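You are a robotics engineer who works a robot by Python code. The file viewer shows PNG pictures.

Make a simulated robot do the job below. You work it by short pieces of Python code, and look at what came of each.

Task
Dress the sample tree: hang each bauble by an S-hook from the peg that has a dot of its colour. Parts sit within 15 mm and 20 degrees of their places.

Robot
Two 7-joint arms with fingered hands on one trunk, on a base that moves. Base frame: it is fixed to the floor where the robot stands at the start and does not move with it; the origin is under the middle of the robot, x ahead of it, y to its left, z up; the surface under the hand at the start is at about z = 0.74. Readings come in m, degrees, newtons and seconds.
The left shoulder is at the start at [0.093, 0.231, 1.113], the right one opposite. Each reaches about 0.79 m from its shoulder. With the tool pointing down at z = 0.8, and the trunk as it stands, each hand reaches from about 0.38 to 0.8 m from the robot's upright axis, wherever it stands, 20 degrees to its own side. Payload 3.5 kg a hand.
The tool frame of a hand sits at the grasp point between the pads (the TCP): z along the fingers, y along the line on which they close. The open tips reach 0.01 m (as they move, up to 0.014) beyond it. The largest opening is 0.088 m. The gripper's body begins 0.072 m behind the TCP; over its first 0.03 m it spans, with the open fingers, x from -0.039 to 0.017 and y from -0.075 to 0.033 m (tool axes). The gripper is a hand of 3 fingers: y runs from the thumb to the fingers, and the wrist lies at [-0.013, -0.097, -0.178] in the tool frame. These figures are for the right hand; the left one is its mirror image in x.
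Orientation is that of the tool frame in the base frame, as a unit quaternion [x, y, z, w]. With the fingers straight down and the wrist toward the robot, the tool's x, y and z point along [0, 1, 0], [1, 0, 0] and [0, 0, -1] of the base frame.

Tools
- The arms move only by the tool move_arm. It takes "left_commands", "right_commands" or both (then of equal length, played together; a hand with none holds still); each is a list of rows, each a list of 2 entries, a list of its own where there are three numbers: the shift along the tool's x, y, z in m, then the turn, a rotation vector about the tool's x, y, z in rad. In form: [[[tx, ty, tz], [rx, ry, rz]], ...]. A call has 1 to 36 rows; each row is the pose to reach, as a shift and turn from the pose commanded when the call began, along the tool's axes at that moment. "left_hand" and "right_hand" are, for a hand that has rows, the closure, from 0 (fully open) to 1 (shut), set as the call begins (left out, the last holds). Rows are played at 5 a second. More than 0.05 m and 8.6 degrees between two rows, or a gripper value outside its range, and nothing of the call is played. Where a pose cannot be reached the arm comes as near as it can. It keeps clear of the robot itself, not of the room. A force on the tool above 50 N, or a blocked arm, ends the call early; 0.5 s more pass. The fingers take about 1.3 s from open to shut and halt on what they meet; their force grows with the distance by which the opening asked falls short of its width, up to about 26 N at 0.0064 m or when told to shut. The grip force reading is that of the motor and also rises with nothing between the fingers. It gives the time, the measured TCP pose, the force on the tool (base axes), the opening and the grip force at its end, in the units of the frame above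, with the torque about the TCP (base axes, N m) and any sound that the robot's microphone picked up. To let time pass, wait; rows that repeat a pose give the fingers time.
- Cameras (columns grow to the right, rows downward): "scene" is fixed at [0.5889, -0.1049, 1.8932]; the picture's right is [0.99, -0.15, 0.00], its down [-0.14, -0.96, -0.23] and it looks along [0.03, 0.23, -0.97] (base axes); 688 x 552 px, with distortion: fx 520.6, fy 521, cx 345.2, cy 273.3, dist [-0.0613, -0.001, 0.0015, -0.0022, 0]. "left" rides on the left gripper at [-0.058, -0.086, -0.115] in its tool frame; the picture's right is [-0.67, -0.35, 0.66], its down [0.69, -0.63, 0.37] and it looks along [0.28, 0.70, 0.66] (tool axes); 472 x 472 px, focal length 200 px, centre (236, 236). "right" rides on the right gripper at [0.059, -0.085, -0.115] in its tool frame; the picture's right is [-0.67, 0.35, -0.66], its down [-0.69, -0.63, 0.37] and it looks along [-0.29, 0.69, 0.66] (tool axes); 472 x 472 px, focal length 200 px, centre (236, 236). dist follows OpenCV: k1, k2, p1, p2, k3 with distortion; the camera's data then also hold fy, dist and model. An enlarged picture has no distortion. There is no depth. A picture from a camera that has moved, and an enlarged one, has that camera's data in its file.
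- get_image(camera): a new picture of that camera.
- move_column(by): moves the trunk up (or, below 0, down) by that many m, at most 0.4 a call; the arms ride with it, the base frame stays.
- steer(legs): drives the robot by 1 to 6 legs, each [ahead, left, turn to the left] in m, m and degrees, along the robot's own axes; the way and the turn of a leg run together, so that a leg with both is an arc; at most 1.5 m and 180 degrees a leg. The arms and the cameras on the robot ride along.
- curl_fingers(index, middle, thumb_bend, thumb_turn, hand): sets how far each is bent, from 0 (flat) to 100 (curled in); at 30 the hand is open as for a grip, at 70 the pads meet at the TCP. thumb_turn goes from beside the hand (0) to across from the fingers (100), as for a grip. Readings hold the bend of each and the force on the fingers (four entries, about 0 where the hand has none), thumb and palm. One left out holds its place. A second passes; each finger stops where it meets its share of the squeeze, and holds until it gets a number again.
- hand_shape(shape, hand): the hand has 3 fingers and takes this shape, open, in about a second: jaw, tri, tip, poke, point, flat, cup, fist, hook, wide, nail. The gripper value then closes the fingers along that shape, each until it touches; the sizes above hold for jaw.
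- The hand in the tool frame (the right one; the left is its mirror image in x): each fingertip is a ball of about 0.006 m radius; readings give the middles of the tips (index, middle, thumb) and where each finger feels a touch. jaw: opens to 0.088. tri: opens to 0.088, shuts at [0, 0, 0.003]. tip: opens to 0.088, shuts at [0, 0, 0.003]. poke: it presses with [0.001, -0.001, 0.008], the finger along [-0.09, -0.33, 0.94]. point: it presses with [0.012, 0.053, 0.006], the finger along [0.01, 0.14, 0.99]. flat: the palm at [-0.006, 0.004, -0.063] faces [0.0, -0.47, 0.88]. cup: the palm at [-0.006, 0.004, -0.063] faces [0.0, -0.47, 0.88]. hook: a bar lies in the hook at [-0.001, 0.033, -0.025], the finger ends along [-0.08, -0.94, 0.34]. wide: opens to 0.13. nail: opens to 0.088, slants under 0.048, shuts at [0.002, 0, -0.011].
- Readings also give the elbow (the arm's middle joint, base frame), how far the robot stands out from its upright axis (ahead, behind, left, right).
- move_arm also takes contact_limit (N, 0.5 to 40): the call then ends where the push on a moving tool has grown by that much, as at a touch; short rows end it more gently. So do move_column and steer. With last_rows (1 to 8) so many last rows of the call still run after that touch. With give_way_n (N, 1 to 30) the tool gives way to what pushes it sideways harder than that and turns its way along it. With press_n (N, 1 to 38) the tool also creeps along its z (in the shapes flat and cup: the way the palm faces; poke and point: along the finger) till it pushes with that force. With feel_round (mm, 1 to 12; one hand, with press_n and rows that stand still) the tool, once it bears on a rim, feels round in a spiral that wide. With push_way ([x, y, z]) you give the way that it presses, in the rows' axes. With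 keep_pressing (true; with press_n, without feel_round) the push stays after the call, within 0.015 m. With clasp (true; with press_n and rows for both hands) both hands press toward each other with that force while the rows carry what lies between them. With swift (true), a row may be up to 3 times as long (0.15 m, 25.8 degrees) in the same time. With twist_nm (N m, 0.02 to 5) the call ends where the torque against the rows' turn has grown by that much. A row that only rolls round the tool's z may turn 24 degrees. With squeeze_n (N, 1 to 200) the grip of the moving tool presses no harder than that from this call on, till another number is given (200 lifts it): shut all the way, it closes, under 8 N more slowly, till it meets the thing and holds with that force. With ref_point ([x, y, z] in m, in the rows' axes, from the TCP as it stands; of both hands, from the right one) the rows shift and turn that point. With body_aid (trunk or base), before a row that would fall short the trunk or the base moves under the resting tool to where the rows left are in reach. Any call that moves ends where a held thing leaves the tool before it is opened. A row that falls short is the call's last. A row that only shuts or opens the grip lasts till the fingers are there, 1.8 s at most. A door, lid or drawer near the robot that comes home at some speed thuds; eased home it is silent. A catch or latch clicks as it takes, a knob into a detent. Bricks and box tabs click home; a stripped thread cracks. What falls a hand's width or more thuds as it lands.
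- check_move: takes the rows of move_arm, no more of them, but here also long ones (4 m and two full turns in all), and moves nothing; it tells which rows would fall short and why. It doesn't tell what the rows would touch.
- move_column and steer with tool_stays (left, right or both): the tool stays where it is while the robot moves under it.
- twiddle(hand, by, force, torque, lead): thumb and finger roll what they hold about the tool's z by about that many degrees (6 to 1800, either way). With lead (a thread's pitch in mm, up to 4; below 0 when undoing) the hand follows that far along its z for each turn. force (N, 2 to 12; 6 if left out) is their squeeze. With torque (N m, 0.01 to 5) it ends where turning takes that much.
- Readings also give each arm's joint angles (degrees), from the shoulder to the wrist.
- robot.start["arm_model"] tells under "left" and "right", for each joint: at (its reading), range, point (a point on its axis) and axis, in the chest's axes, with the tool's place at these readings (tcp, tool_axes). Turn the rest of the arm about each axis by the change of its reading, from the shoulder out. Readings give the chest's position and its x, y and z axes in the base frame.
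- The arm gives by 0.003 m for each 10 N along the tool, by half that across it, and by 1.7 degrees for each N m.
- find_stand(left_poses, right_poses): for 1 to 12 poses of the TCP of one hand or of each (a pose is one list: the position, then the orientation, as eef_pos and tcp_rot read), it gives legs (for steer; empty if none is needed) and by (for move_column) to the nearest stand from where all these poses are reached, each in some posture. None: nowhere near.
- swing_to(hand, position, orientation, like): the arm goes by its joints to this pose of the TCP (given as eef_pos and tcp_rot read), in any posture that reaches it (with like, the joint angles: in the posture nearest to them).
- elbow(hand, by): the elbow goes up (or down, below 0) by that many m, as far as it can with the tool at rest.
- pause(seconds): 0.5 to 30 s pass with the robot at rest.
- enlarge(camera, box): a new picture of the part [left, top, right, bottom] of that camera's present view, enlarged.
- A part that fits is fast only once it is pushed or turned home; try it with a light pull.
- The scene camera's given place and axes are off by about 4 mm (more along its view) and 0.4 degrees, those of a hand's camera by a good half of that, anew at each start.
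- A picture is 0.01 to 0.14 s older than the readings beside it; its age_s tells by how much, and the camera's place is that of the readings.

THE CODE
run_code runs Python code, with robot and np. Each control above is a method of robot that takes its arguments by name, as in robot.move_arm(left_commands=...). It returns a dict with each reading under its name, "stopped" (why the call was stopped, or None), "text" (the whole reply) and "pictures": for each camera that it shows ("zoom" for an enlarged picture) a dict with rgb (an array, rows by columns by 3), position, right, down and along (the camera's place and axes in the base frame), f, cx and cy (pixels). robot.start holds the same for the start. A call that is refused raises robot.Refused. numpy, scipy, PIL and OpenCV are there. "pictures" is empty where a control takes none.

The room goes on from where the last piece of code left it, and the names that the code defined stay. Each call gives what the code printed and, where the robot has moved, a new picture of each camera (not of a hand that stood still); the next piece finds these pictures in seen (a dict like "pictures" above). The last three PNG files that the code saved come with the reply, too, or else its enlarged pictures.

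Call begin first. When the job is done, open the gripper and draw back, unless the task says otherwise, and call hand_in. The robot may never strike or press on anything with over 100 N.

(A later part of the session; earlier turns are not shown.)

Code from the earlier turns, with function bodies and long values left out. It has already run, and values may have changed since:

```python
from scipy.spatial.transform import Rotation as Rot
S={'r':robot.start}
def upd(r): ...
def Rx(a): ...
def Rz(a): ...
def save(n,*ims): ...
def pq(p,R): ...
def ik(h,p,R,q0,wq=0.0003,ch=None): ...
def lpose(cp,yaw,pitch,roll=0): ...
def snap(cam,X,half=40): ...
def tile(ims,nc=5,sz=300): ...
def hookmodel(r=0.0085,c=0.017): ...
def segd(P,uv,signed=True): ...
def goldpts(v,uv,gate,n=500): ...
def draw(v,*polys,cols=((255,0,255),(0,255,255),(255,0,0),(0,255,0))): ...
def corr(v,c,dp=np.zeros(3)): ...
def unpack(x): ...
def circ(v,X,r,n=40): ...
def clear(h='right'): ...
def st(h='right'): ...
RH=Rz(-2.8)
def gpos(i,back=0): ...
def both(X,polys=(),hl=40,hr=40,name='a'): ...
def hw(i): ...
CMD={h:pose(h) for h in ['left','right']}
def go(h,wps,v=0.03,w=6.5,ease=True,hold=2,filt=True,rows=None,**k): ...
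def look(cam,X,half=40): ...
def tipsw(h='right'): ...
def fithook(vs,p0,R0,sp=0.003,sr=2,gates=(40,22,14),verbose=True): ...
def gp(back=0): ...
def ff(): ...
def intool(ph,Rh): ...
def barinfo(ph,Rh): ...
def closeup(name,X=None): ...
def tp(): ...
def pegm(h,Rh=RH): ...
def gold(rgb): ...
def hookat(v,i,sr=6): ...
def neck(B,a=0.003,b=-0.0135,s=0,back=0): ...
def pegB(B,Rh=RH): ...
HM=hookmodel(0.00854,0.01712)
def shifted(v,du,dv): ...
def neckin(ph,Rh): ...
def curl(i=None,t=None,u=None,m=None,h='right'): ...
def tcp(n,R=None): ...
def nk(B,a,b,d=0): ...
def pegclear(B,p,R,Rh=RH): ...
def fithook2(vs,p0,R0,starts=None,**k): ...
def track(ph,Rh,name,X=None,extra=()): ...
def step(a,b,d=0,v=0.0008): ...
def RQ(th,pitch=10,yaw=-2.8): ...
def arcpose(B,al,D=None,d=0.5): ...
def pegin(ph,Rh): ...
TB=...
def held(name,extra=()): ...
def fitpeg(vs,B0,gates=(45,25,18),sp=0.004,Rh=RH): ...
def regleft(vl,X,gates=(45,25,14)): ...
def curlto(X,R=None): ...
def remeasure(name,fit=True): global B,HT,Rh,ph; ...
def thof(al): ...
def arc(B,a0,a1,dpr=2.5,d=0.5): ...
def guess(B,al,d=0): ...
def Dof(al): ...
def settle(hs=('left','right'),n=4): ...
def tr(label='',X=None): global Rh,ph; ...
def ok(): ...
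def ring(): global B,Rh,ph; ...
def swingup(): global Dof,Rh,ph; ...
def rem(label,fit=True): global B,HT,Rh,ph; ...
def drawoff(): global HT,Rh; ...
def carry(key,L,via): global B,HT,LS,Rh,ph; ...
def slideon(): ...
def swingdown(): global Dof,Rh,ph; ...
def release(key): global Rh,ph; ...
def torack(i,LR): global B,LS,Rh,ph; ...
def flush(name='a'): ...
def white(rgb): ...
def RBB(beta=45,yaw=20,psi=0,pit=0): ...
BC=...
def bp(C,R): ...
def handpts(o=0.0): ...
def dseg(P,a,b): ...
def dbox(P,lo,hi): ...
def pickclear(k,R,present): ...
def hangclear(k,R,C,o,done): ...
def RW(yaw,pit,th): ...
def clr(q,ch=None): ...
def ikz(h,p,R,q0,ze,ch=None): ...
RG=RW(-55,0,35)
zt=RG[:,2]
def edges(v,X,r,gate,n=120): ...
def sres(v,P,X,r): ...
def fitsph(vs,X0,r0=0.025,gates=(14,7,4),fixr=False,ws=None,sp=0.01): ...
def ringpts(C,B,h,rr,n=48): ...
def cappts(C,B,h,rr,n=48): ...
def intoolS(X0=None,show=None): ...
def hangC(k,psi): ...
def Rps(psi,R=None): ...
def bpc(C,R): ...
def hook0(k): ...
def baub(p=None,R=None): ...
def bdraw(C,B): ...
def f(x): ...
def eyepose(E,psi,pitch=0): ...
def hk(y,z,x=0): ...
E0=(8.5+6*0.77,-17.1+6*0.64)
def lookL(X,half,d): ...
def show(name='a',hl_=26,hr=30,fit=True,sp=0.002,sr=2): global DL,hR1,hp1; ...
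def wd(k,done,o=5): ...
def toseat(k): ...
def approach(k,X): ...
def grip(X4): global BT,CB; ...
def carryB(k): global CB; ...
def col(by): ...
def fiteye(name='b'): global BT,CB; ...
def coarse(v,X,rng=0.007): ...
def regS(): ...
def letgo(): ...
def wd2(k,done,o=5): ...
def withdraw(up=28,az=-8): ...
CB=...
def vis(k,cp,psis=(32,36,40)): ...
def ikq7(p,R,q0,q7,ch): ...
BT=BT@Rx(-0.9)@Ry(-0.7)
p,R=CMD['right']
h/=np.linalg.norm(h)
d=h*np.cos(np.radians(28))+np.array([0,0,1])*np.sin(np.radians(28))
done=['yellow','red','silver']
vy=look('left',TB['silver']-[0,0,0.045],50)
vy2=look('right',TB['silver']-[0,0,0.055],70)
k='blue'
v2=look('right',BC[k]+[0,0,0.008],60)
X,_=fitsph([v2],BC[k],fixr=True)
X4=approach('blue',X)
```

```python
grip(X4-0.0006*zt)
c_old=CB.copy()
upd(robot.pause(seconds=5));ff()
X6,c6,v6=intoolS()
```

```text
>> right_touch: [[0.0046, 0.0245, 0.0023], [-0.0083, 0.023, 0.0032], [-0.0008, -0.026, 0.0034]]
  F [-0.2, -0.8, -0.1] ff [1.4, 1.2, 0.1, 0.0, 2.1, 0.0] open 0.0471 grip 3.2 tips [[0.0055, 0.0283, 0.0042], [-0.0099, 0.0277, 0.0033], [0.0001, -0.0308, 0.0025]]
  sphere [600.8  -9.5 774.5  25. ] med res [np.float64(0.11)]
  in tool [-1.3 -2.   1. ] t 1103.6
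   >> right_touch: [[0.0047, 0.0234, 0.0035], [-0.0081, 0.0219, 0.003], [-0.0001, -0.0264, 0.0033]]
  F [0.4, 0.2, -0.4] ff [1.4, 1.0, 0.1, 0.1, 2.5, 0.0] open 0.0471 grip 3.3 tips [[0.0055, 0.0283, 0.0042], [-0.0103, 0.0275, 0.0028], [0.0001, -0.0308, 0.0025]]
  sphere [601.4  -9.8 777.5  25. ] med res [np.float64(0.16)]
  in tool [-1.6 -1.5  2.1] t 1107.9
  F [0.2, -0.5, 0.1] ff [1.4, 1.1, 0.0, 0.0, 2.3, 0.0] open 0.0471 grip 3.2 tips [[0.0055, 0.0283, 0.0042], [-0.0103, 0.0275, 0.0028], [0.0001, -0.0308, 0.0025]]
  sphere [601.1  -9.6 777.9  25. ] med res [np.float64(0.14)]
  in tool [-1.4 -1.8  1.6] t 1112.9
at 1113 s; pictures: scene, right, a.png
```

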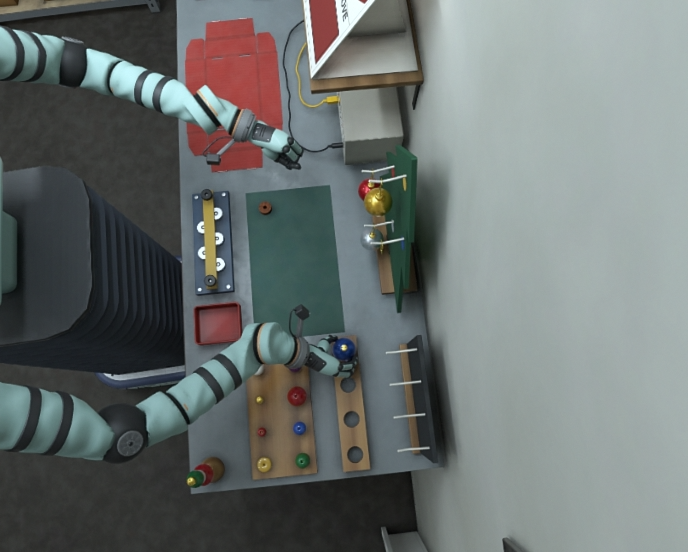

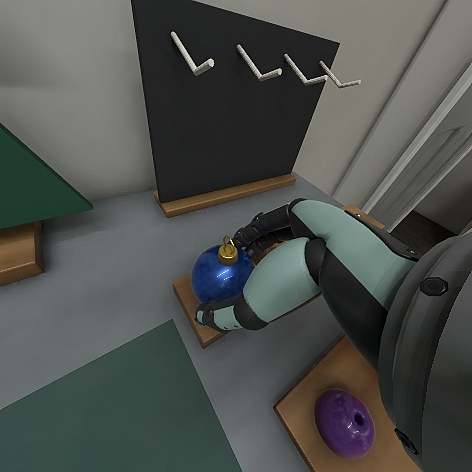

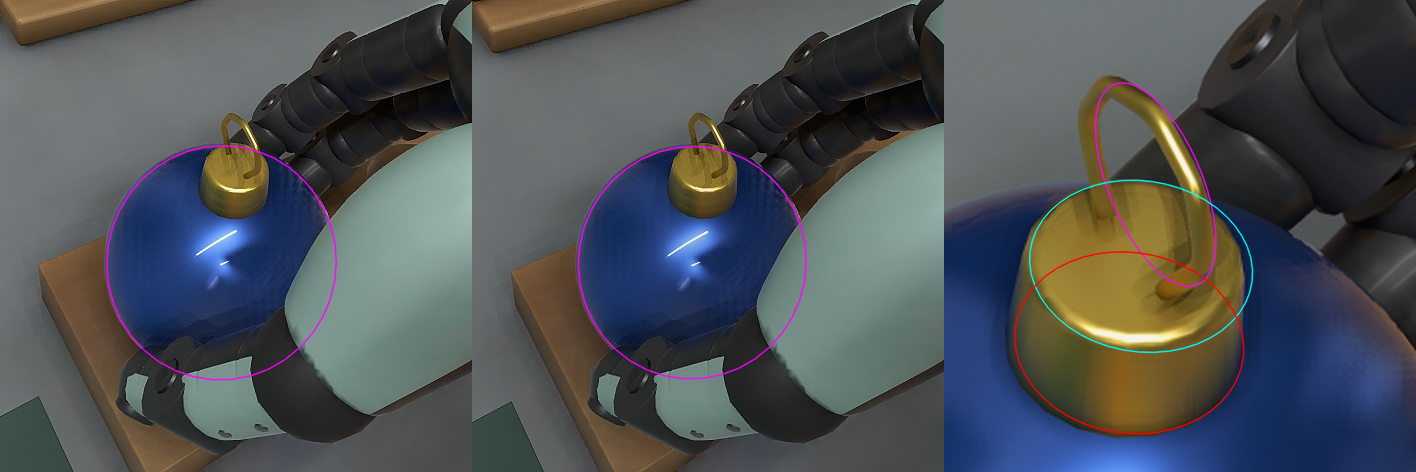

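```python
k='blue';CB=c6.copy();BT=BT@Rx(-1.0)
p,R=CMD['right']
go('right',[(p+[-0.003,0,0.03],R)],v=0.008,hold=0)
go('right',[bpc((0.59,0.05,0.89),RG)],v=0.02,hold=0);st()
go('right',[bpc(TB[k]+[-0.094,-0.02,-0.080],RG)],v=0.015,hold=2);st()
hp,hR=hook0(k);hp=hp+[0.002,-0.002,-0.002]
h1=look('right',hp,45)
go('right',[bpc(TB[k]+[-0.064,0.030,-0.069],Rps(40))],v=0.012,w=4);st()
h2=look('right',hp,50)
go('left',[lpose([0.42,0.30,0.95],-26,30),lpose(TB[k]+[-0.252,0.106,-0.088],-26,28)],v=0.02,w=5,contact_limit=6);print(S['r']['left_elbow'],S['r']['left_joint angles'])
hp1,hR1,sc=fithook2([h1,h2],hp,hR);print(hp1*1000,np.degrees(Rot.from_matrix(RH.T@hR1).as_rotvec()),sc)
W=HM@hR1.T+hp1
save('a',*[draw(v,W) for v in (h1,h2)])
er,el=fiteye()
```

```text
>> right_touch: [[0.0053, 0.024, 0.0031], [-0.0089, 0.0231, 0.0028], [0.0004, -0.0254, 0.0028]]
   >> right_touch: [[0.0045, 0.0237, 0.0028], [-0.0082, 0.0232, 0.0031], [-0.0003, -0.0261, 0.0028]]
  elbow [0.2297, -0.1243, 1.0631] q [32.4, 27.0, -45.8, 85.4, 17.9, -84.7, 149.3] clear 0.112 stop None
   >> right_touch: [[0.0056, 0.024, 0.0033], [-0.0083, 0.0228, 0.0034], [-0.0005, -0.0255, 0.0027]]
  elbow [0.2532, -0.0652, 1.0637] q [37.4, 16.6, -43.4, 84.4, 19.7, -96.9, 150.2] clear 0.126 stop None
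   >> right_touch: [[0.0047, 0.0236, 0.0034], [-0.0079, 0.0232, 0.0036], [-0.0003, -0.0262, 0.0025]]
  elbow [0.2435, -0.0702, 1.0589] q [35.0, 16.8, -35.1, 79.4, 26.4, -60.8, 150.0] clear 0.12 stop None
   >> right_touch: [[0.0052, 0.0241, 0.0034], [-0.0077, 0.0227, 0.0036], [0.0001, -0.0257, 0.0029]]
[0.1862, 0.4711, 1.017] [23.1, 7.0, -28.9, 73.5, 10.9, -27.8, 21.3]
[692.0489 143.7981 990.2953] [-0.3942 -3.6086  1.6355] 4.798690655958936
  sphere [628.1 173.2 947.   25. ] med res [np.float64(0.09)]
  in tool [-0.9 -1.8  1.3] t 1128.3
at 1128 s; pictures: scene, right, left, a.png, b.png
```

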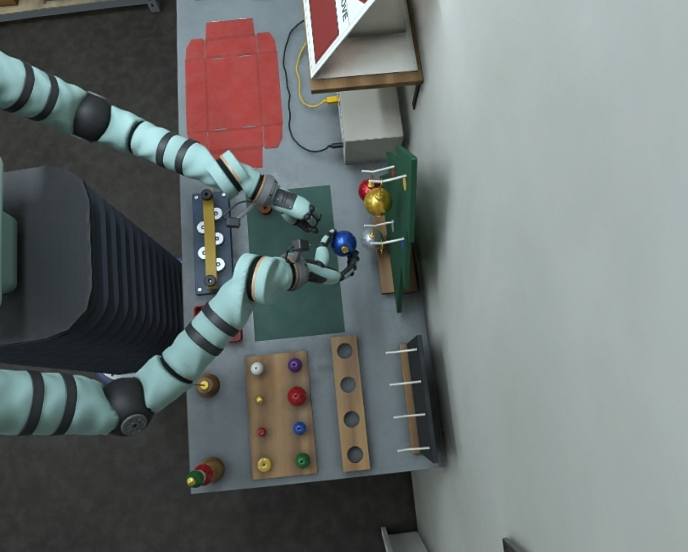

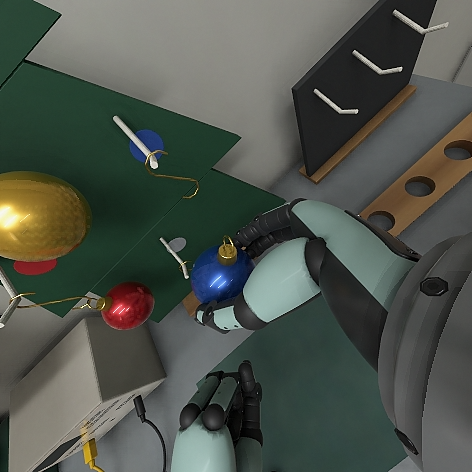

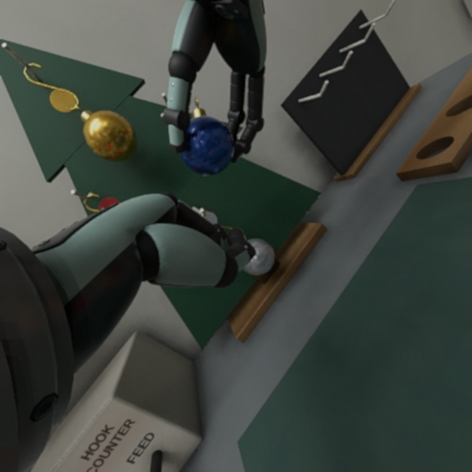

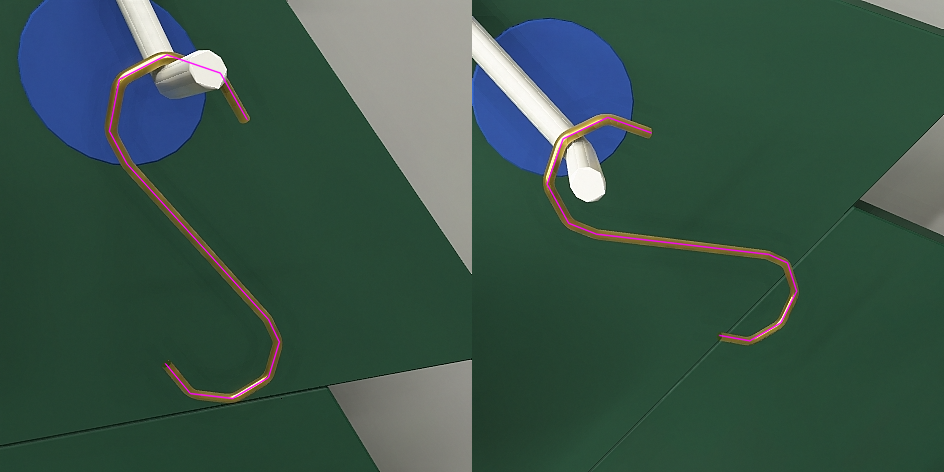

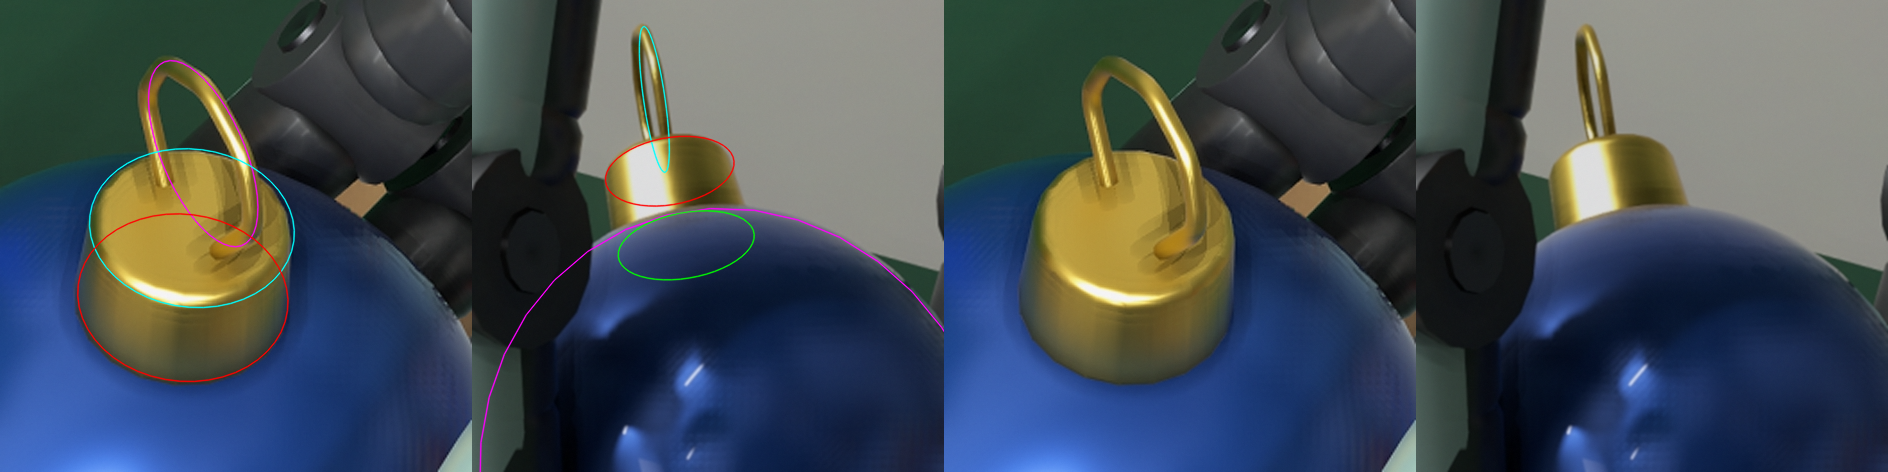

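```python
BT=BT@Rx(-0.4)
go('right',[eyepose(hk(*E0,-20),40)],v=0.008,w=3,hold=3);st()
vr,vl=show('c')
go('right',[eyepose(hk(*E0,-8),40)],v=0.004,w=3,hold=3)
vr,vl=show('a')
go('right',[eyepose(hk(*E0,0),40)],v=0.003,w=3,hold=3);ff()
vr,vl=show('b')
```

```text
>> right_touch: [[0.0054, 0.0235, 0.0029], [-0.0081, 0.0233, 0.0026], [-0.0005, -0.0264, 0.0029]]
  elbow [0.2739, -0.0465, 1.0797] q [42.4, 13.4, -34.4, 64.3, 26.4, -50.5, 146.1] clear 0.139 stop None
  sphere [674.8 182.1 947.5  25. ] med res [np.float64(0.12)]
  in tool [-1.1 -1.3  2. ] t 1130.8
  fit d [ 1.3  0.8 -0.8] rot [-0.3  1.2  1. ] n [400, 400, 400] rms 3.9
  DL [ 1.3 -0.9 -3.1] hook [693.4 144.6 989.5] [-0.7 -2.4  2.7] eye in hook frame [-20.8  13.3 -11.6]
   >> right_touch: [[0.0049, 0.0238, 0.0036], [-0.0075, 0.0231, 0.0024], [0.0, -0.026, 0.0021]]
  sphere [687.6 182.2 946.7  25. ] med res [np.float64(0.1)]
  in tool [-1.1 -1.3  2. ] t 1132.5
  fit d [-0.5  0.2  0.5] rot [-0.1  0.1  0.5] n [400, 400, 400] rms 4.0
  DL [ 0.8 -0.7 -2.6] hook [692.9 144.9 990. ] [-0.8 -2.3  3.2] eye in hook frame [ -7.4  13.3 -13.5]
   >> right_touch: [[0.005, 0.0245, 0.0031], [-0.0085, 0.0223, 0.0032], [-0.0006, -0.0262, 0.0033]]
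  F [-0.4, 0.2, -0.4] ff [1.3, 1.0, 0.0, 0.0, 2.2, 0.0] open 0.047 grip 2.9 tips [[0.0063, 0.028, 0.0045], [-0.0103, 0.0275, 0.0028], [0.0001, -0.0308, 0.0025]]
  sphere [695.  182.1 947.5  25. ] med res [np.float64(0.08)]
  in tool [-1.  -1.4  1.8] t 1134.0
  fit d [-0.6 -1.1 -0. ] rot [-0.1  0.1 -0.3] n [400, 400, 400] rms 4.1
  DL [ 0.1 -1.7 -2.6] hook [692.2 143.8 990. ] [-0.8 -2.1  2.9] eye in hook frame [  0.8  14.3 -13.1]
at 1134 s; pictures: scene, right, c.png, a.png, b.png
```

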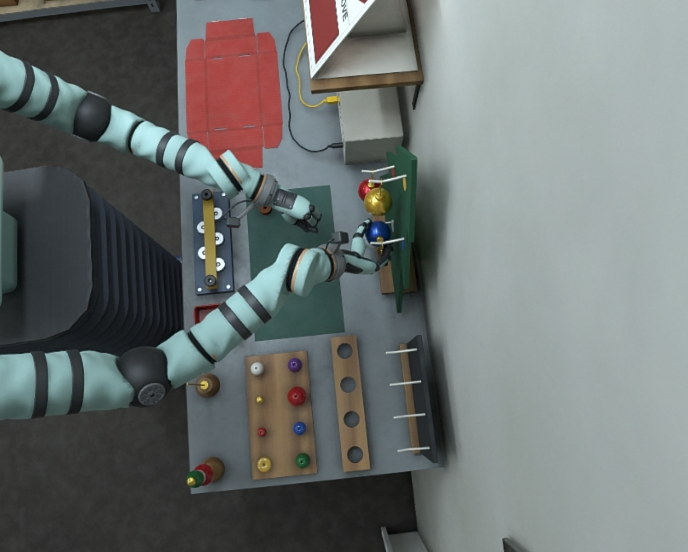

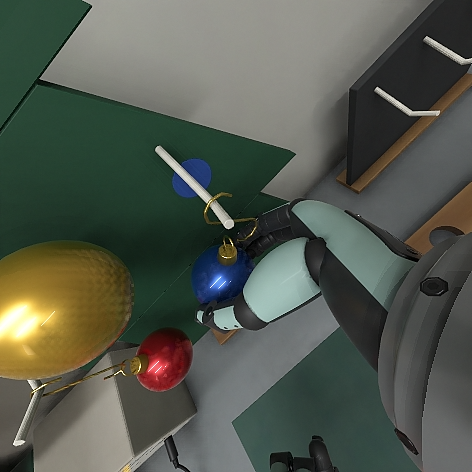

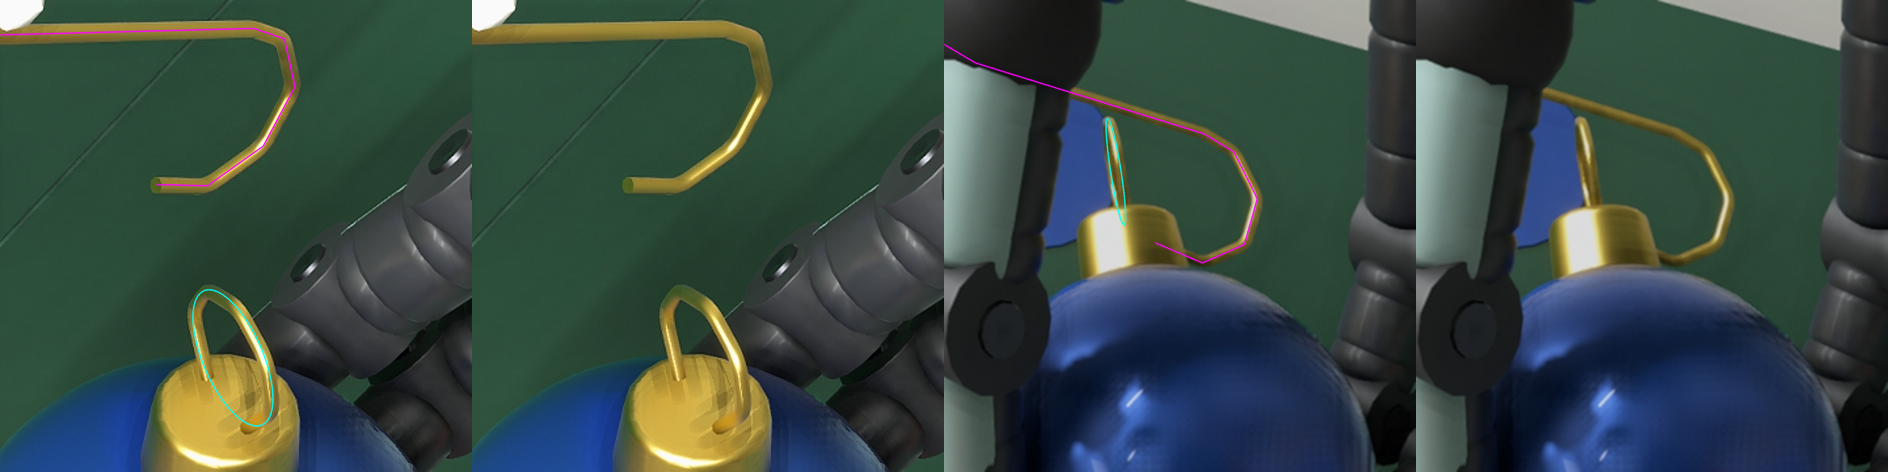

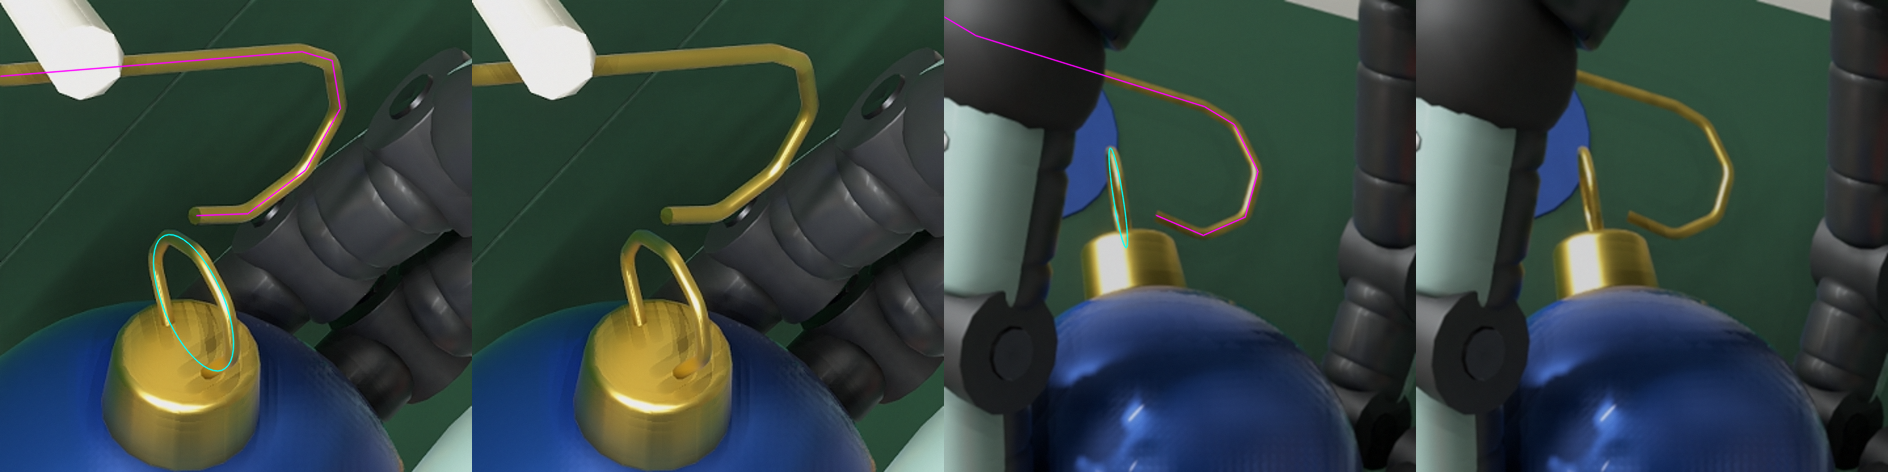

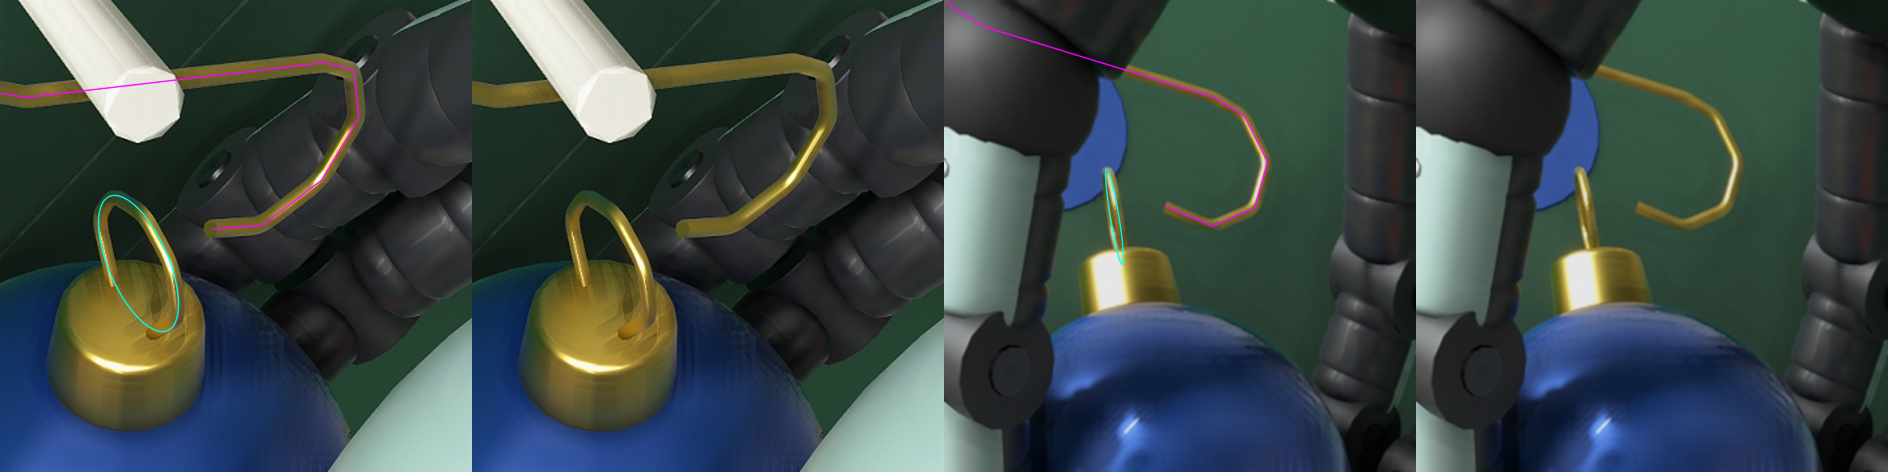

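```python
go('right',[eyepose(hk(9.1,-17.9),40),eyepose(hk(7.7,-21.5),37)],v=0.002,w=2,hold=3,ease=False);ff()
vr,vl=show('a')
```

```text
>> right_touch: [[0.0048, 0.0245, 0.0029], [-0.0079, 0.0229, 0.0032], [0.0003, -0.0259, 0.003]]
  F [1.0, 0.4, -0.8] ff [1.3, 1.0, 0.0, 0.1, 2.1, 0.0] open 0.047 grip 2.8 tips [[0.0063, 0.028, 0.0045], [-0.0103, 0.0275, 0.0028], [0.0001, -0.0308, 0.0025]]
  sphere [694.4 173.8 938.2  25. ] med res [np.float64(0.07)]
  in tool [-1.  -1.7  1.6] t 1136.1
  fit d [ 0.3  0.4 -0.5] rot [ 0.5 -0.1  0.3] n [400, 400, 400] rms 4.8
  DL [ 1.  -1.3 -3. ] hook [692.6 144.2 989.4] [-0.3 -2.2  3.2] eye in hook frame [ -0.2   7.1 -21.1]
at 1136 s; pictures: scene, right, a.png
```

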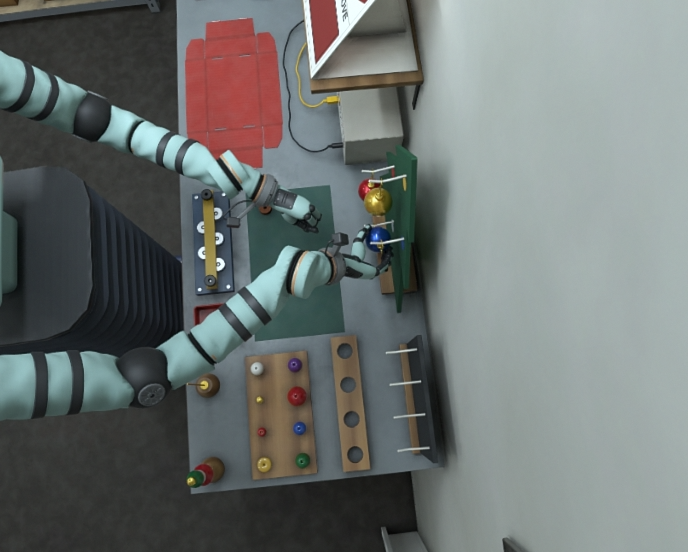

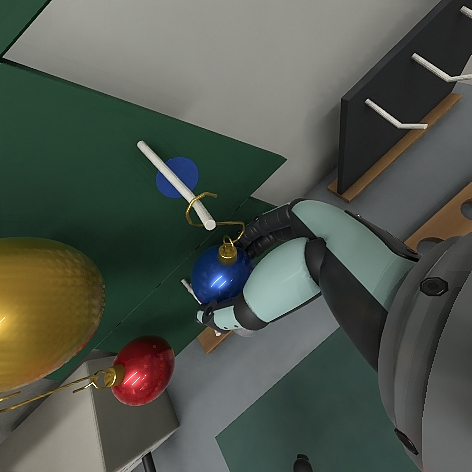

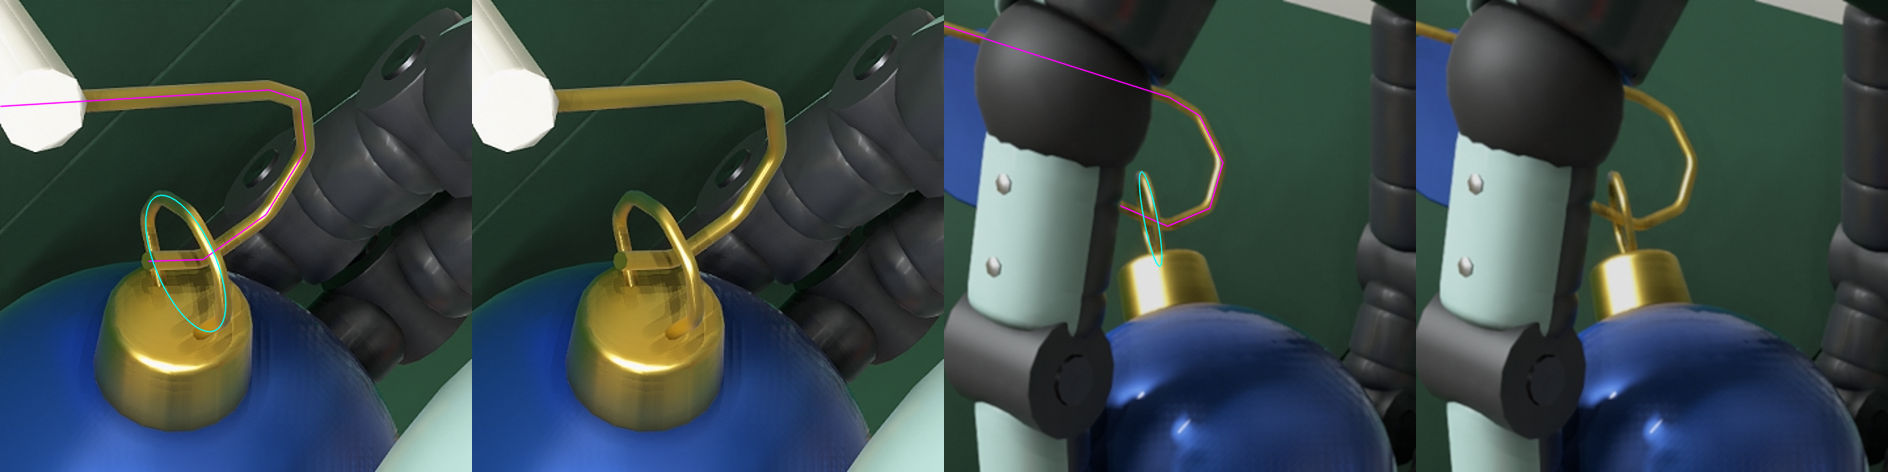

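```python
go('right',[eyepose(hk(6.0,-24.6),28),eyepose(hk(3.2,-26.6),14),eyepose(hk(0.3,-28.5),0)],v=0.003,w=2.5,hold=3,ease=False,contact_limit=3);ff();st()
vr,vl=show('a',fit=False)
wd2('blue',done)
```

```text
>> right_touch: [[0.0045, 0.0236, 0.0028], [-0.0085, 0.0236, 0.0028], [0.0, -0.0257, 0.0025]]
  F [0.2, -0.4, 0.4] ff [1.3, 0.9, 0.0, 0.0, 2.3, 0.0] open 0.047 grip 3.5 tips [[0.0063, 0.028, 0.0045], [-0.0103, 0.0275, 0.0028], [0.0001, -0.0308, 0.0025]]
  elbow [0.3084, 0.0015, 1.1151] q [53.6, 7.2, -42.0, 47.1, 13.4, -70.4, 143.1] clear 0.182 stop None
  sphere [694.5 143.8 922.5  25. ] med res [np.float64(0.1)]
  in tool [-1.1 -1.1  2.3] t 1140.1
  DL [ 0.9 -1.8 -2.6] hook [692.6 144.2 989.4] [-0.3 -2.2  3.2] eye in hook frame [  0.1   0.2 -28.5]
0 -15 {'board': 3, 'table': 152, 'peg': 23, 'bb': 21, 'own': 3}
0 0 {'board': 3, 'table': 170, 'peg': 23, 'bb': 21, 'own': 3}
0 15 {'board': 3, 'table': 170, 'peg': 23, 'bb': 21, 'own': 3}
0 30 {'board': 3, 'table': 170, 'peg': 23, 'bb': 21, 'own': 3}
-15 -15 {'board': 3, 'table': 152, 'peg': 23, 'bb': 21, 'own': 3}
-15 0 {'board': 3, 'table': 170, 'peg': 23, 'bb': 21, 'own': 3}
-15 15 {'board': 3, 'table': 170, 'peg': 23, 'bb': 21, 'own': 3}
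-15 30 {'board': 3, 'table': 170, 'peg': 23, 'bb': 21, 'own': 3}
at 1140 s; pictures: scene, right, a.png
```

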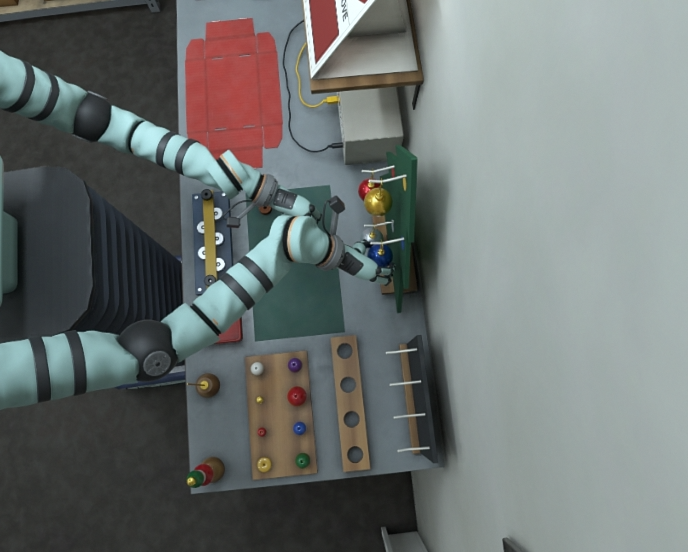

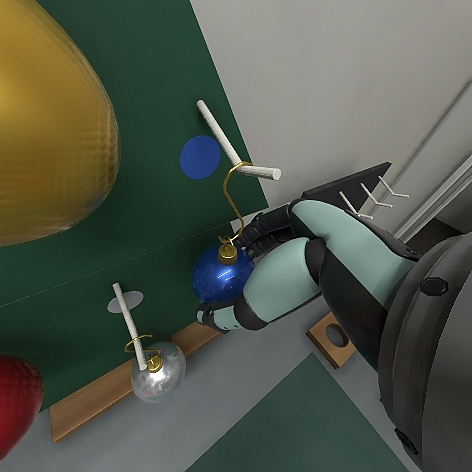

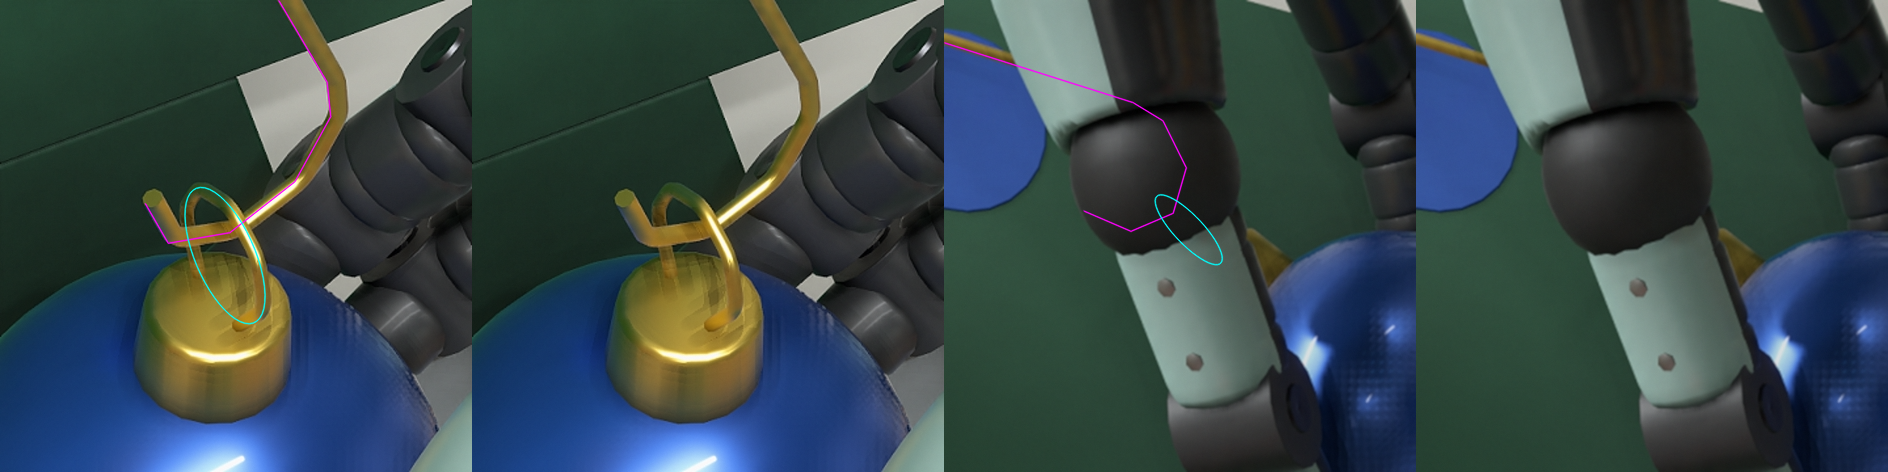

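```python
go('right',[eyepose(hk(0.2,-29.2,-1.0),0)],v=0.001,hold=2)
letgo()
```

```text
>> right_touch: [[0.0055, 0.0245, 0.0032], [-0.0082, 0.0231, 0.0034], [0.0003, -0.0256, 0.0029]]
  F [-1.0, 0.3, -0.5] ff [0.0, 0.1, 0.0, 0.0, 0.0, 0.0] open 0.06 grip 0.1 tips [[0.0056, 0.0347, 0.0045], [-0.01, 0.0359, 0.0029], [-0.0004, -0.0348, 0.0025]]
  F [-0.6, -0.4, 0.9] ff [0.0, 0.0, 0.0, 0.1, 0.0, 0.0] open 0.06 grip 0.0 tips [[0.0056, 0.0347, 0.0045], [-0.01, 0.0359, 0.0029], [-0.0004, -0.0348, 0.0025]]
at 1145 s; pictures: scene, right, a.png
```

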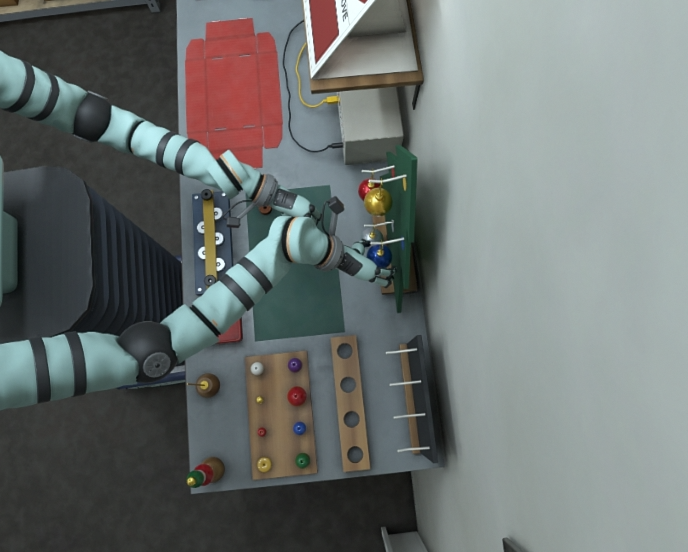

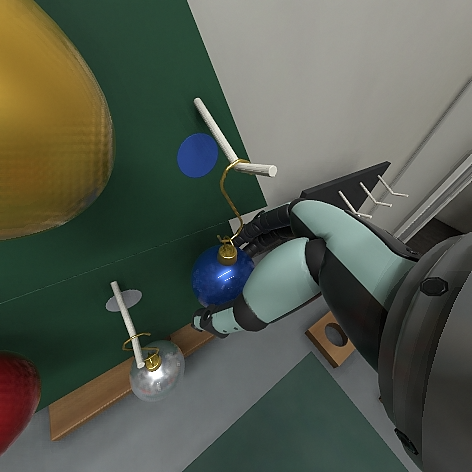

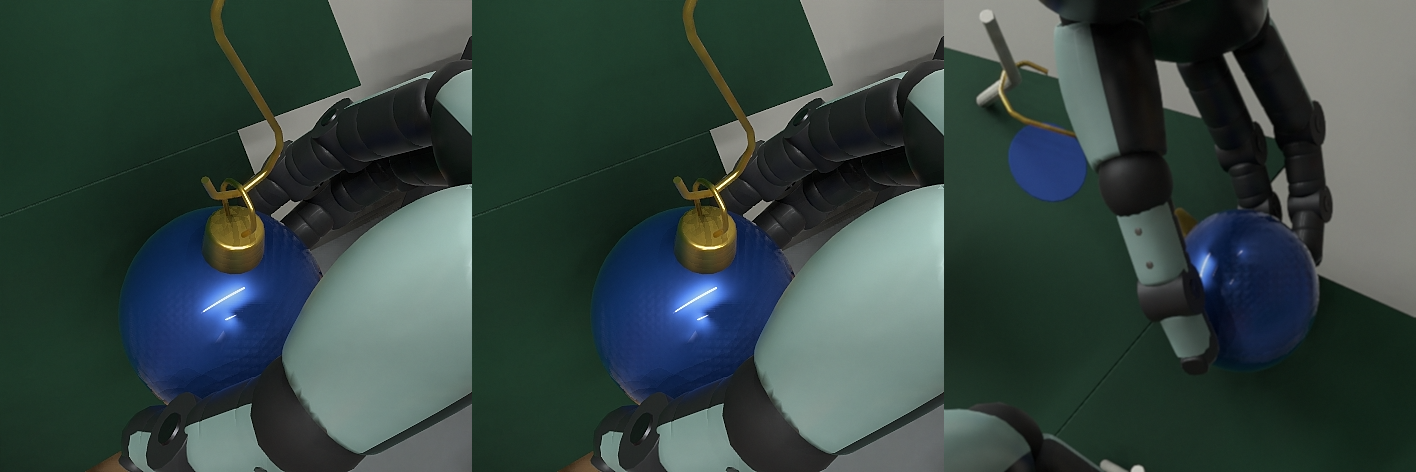

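```python
withdraw(28,-5)
go('left',[lpose([0.40,0.38,1.02],-26,25)],v=0.02,w=5);print(S['r']['left_elbow'],S['r']['left_joint angles'])
go('right',[((0.53,0.06,1.02),RW(-25,0,30))],v=0.02,w=5,right_hand=0.0,squeeze_n=200);st()
upd(robot.hand_shape(shape='jaw',hand='left'))
upd(robot.pause(seconds=15))
ims=[];ims2=[]
for k in ['yellow','red','blue','silver']:
    ims.append(look('right',TB[k]-[0,0,0.05],45)['rgb']);ims2.append(look('left',TB[k]-[0,0,0.05],48)['rgb'])
save('a',*ims);save('b',*ims2)
sc=robot.get_image(camera='scene')['pictures']['scene']['rgb'];s0=robot.start['pictures']['scene']['rgb']
save('c',s0,sc)
print(S['r']['right_opening'],S['r']['left_opening'],S['r']['right_eef_pos'],S['r']['left_eef_pos'],S['r']['stops so far'])
```

```text
elbow [0.2287, -0.083, 1.0464] q [31.7, 18.8, -37.4, 92.7, 18.9, -96.6, 145.5] clear 0.12 stop None
[0.1483, 0.6043, 1.039] [15.5, 31.7, -24.6, 104.8, 36.5, -47.2, 24.7]
  elbow [0.2128, -0.189, 1.0945] q [29.8, 41.6, -33.7, 115.8, 46.9, -90.5, 117.4] clear 0.161 stop None
0.08 0.0822 [0.531, 0.06, 1.0206] [0.5401, 0.3768, 0.9525] 1
at 1176 s; pictures: scene, right, left, a.png, b.png, c.png
```

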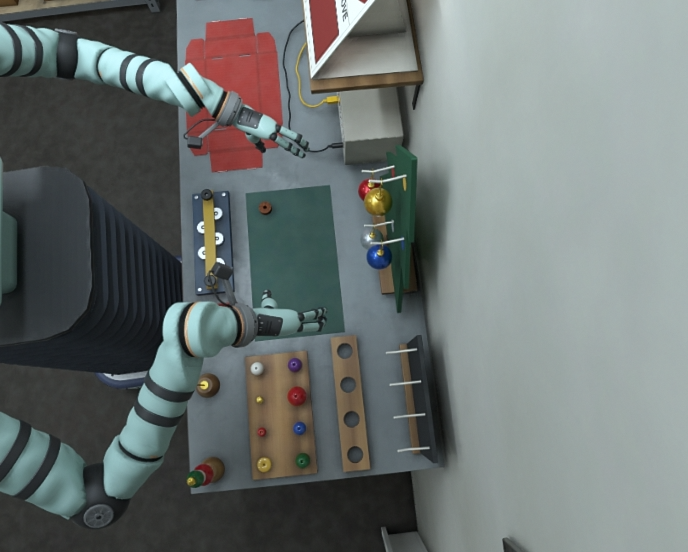

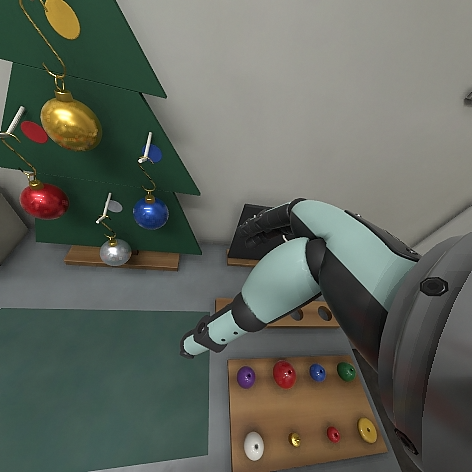

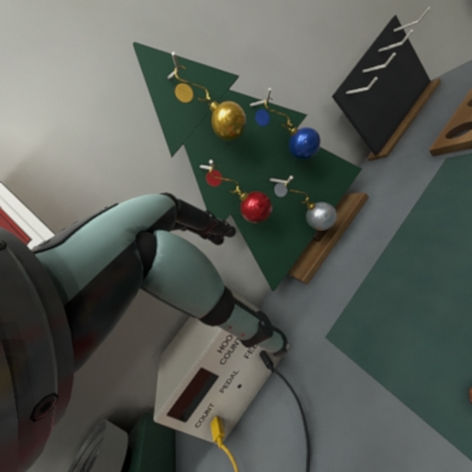

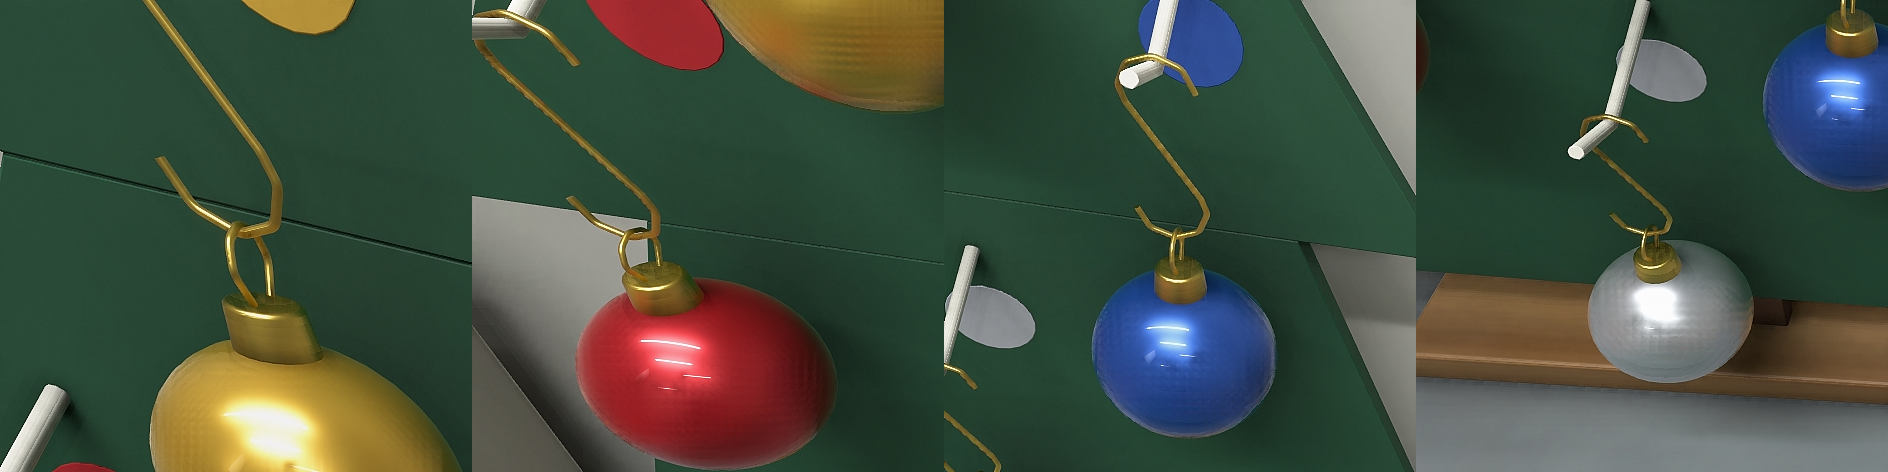

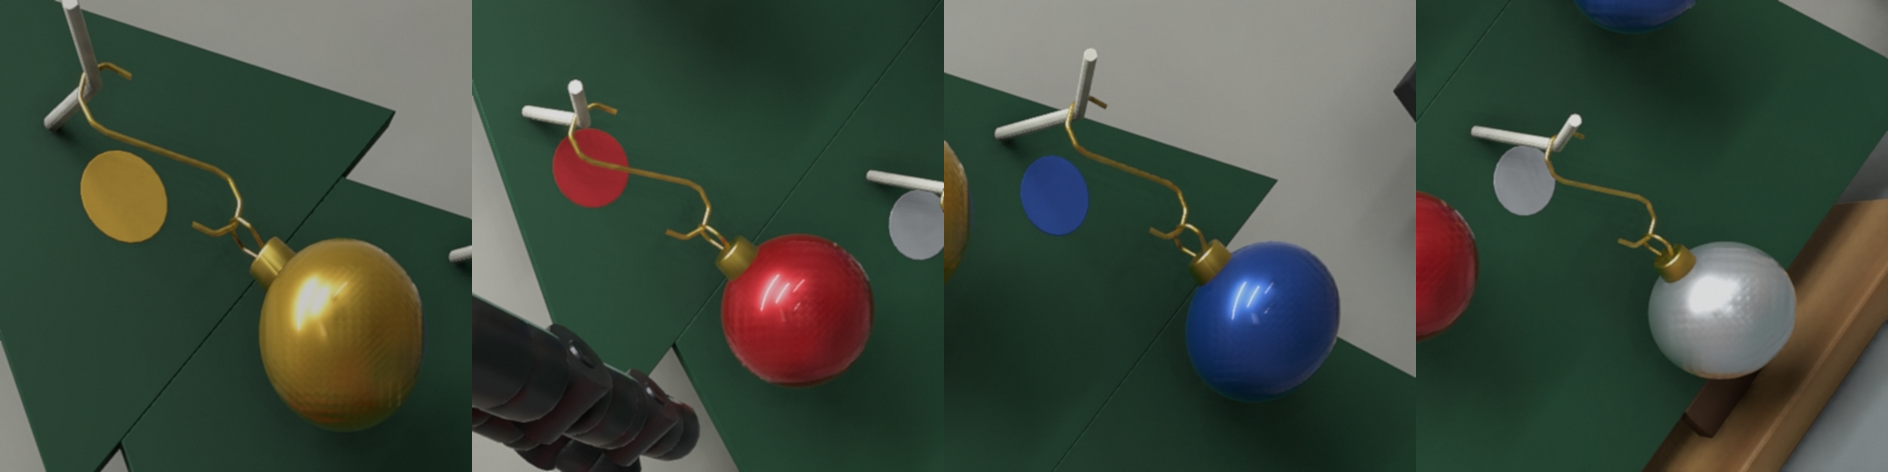

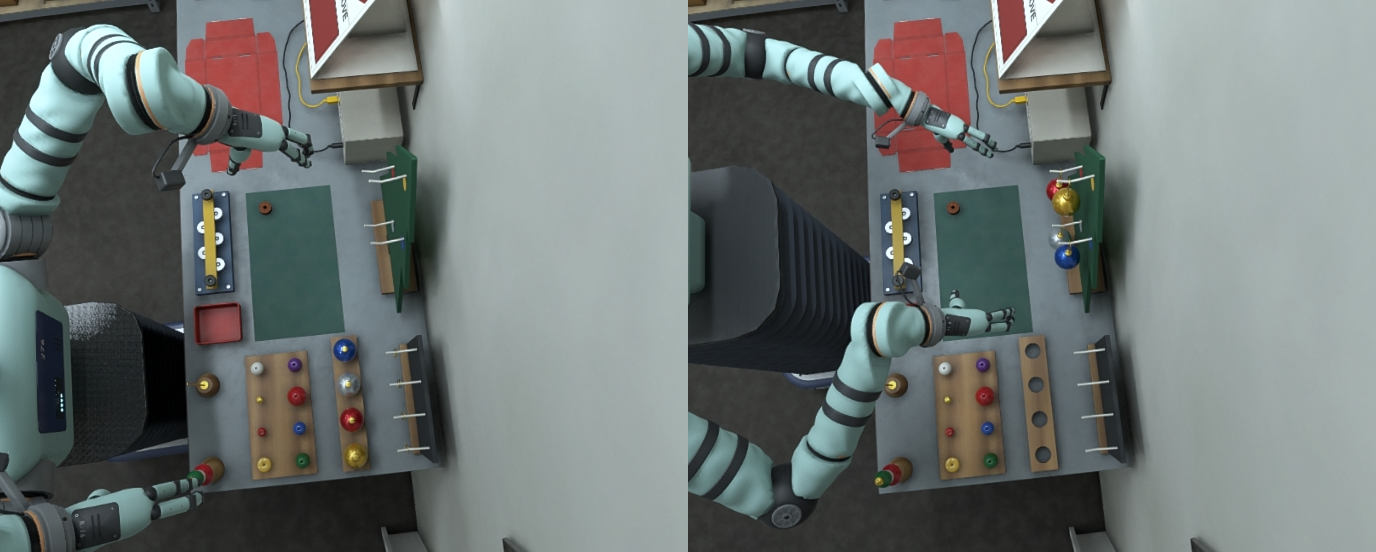

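Request:
hand_in()

```text
Handed in.
```

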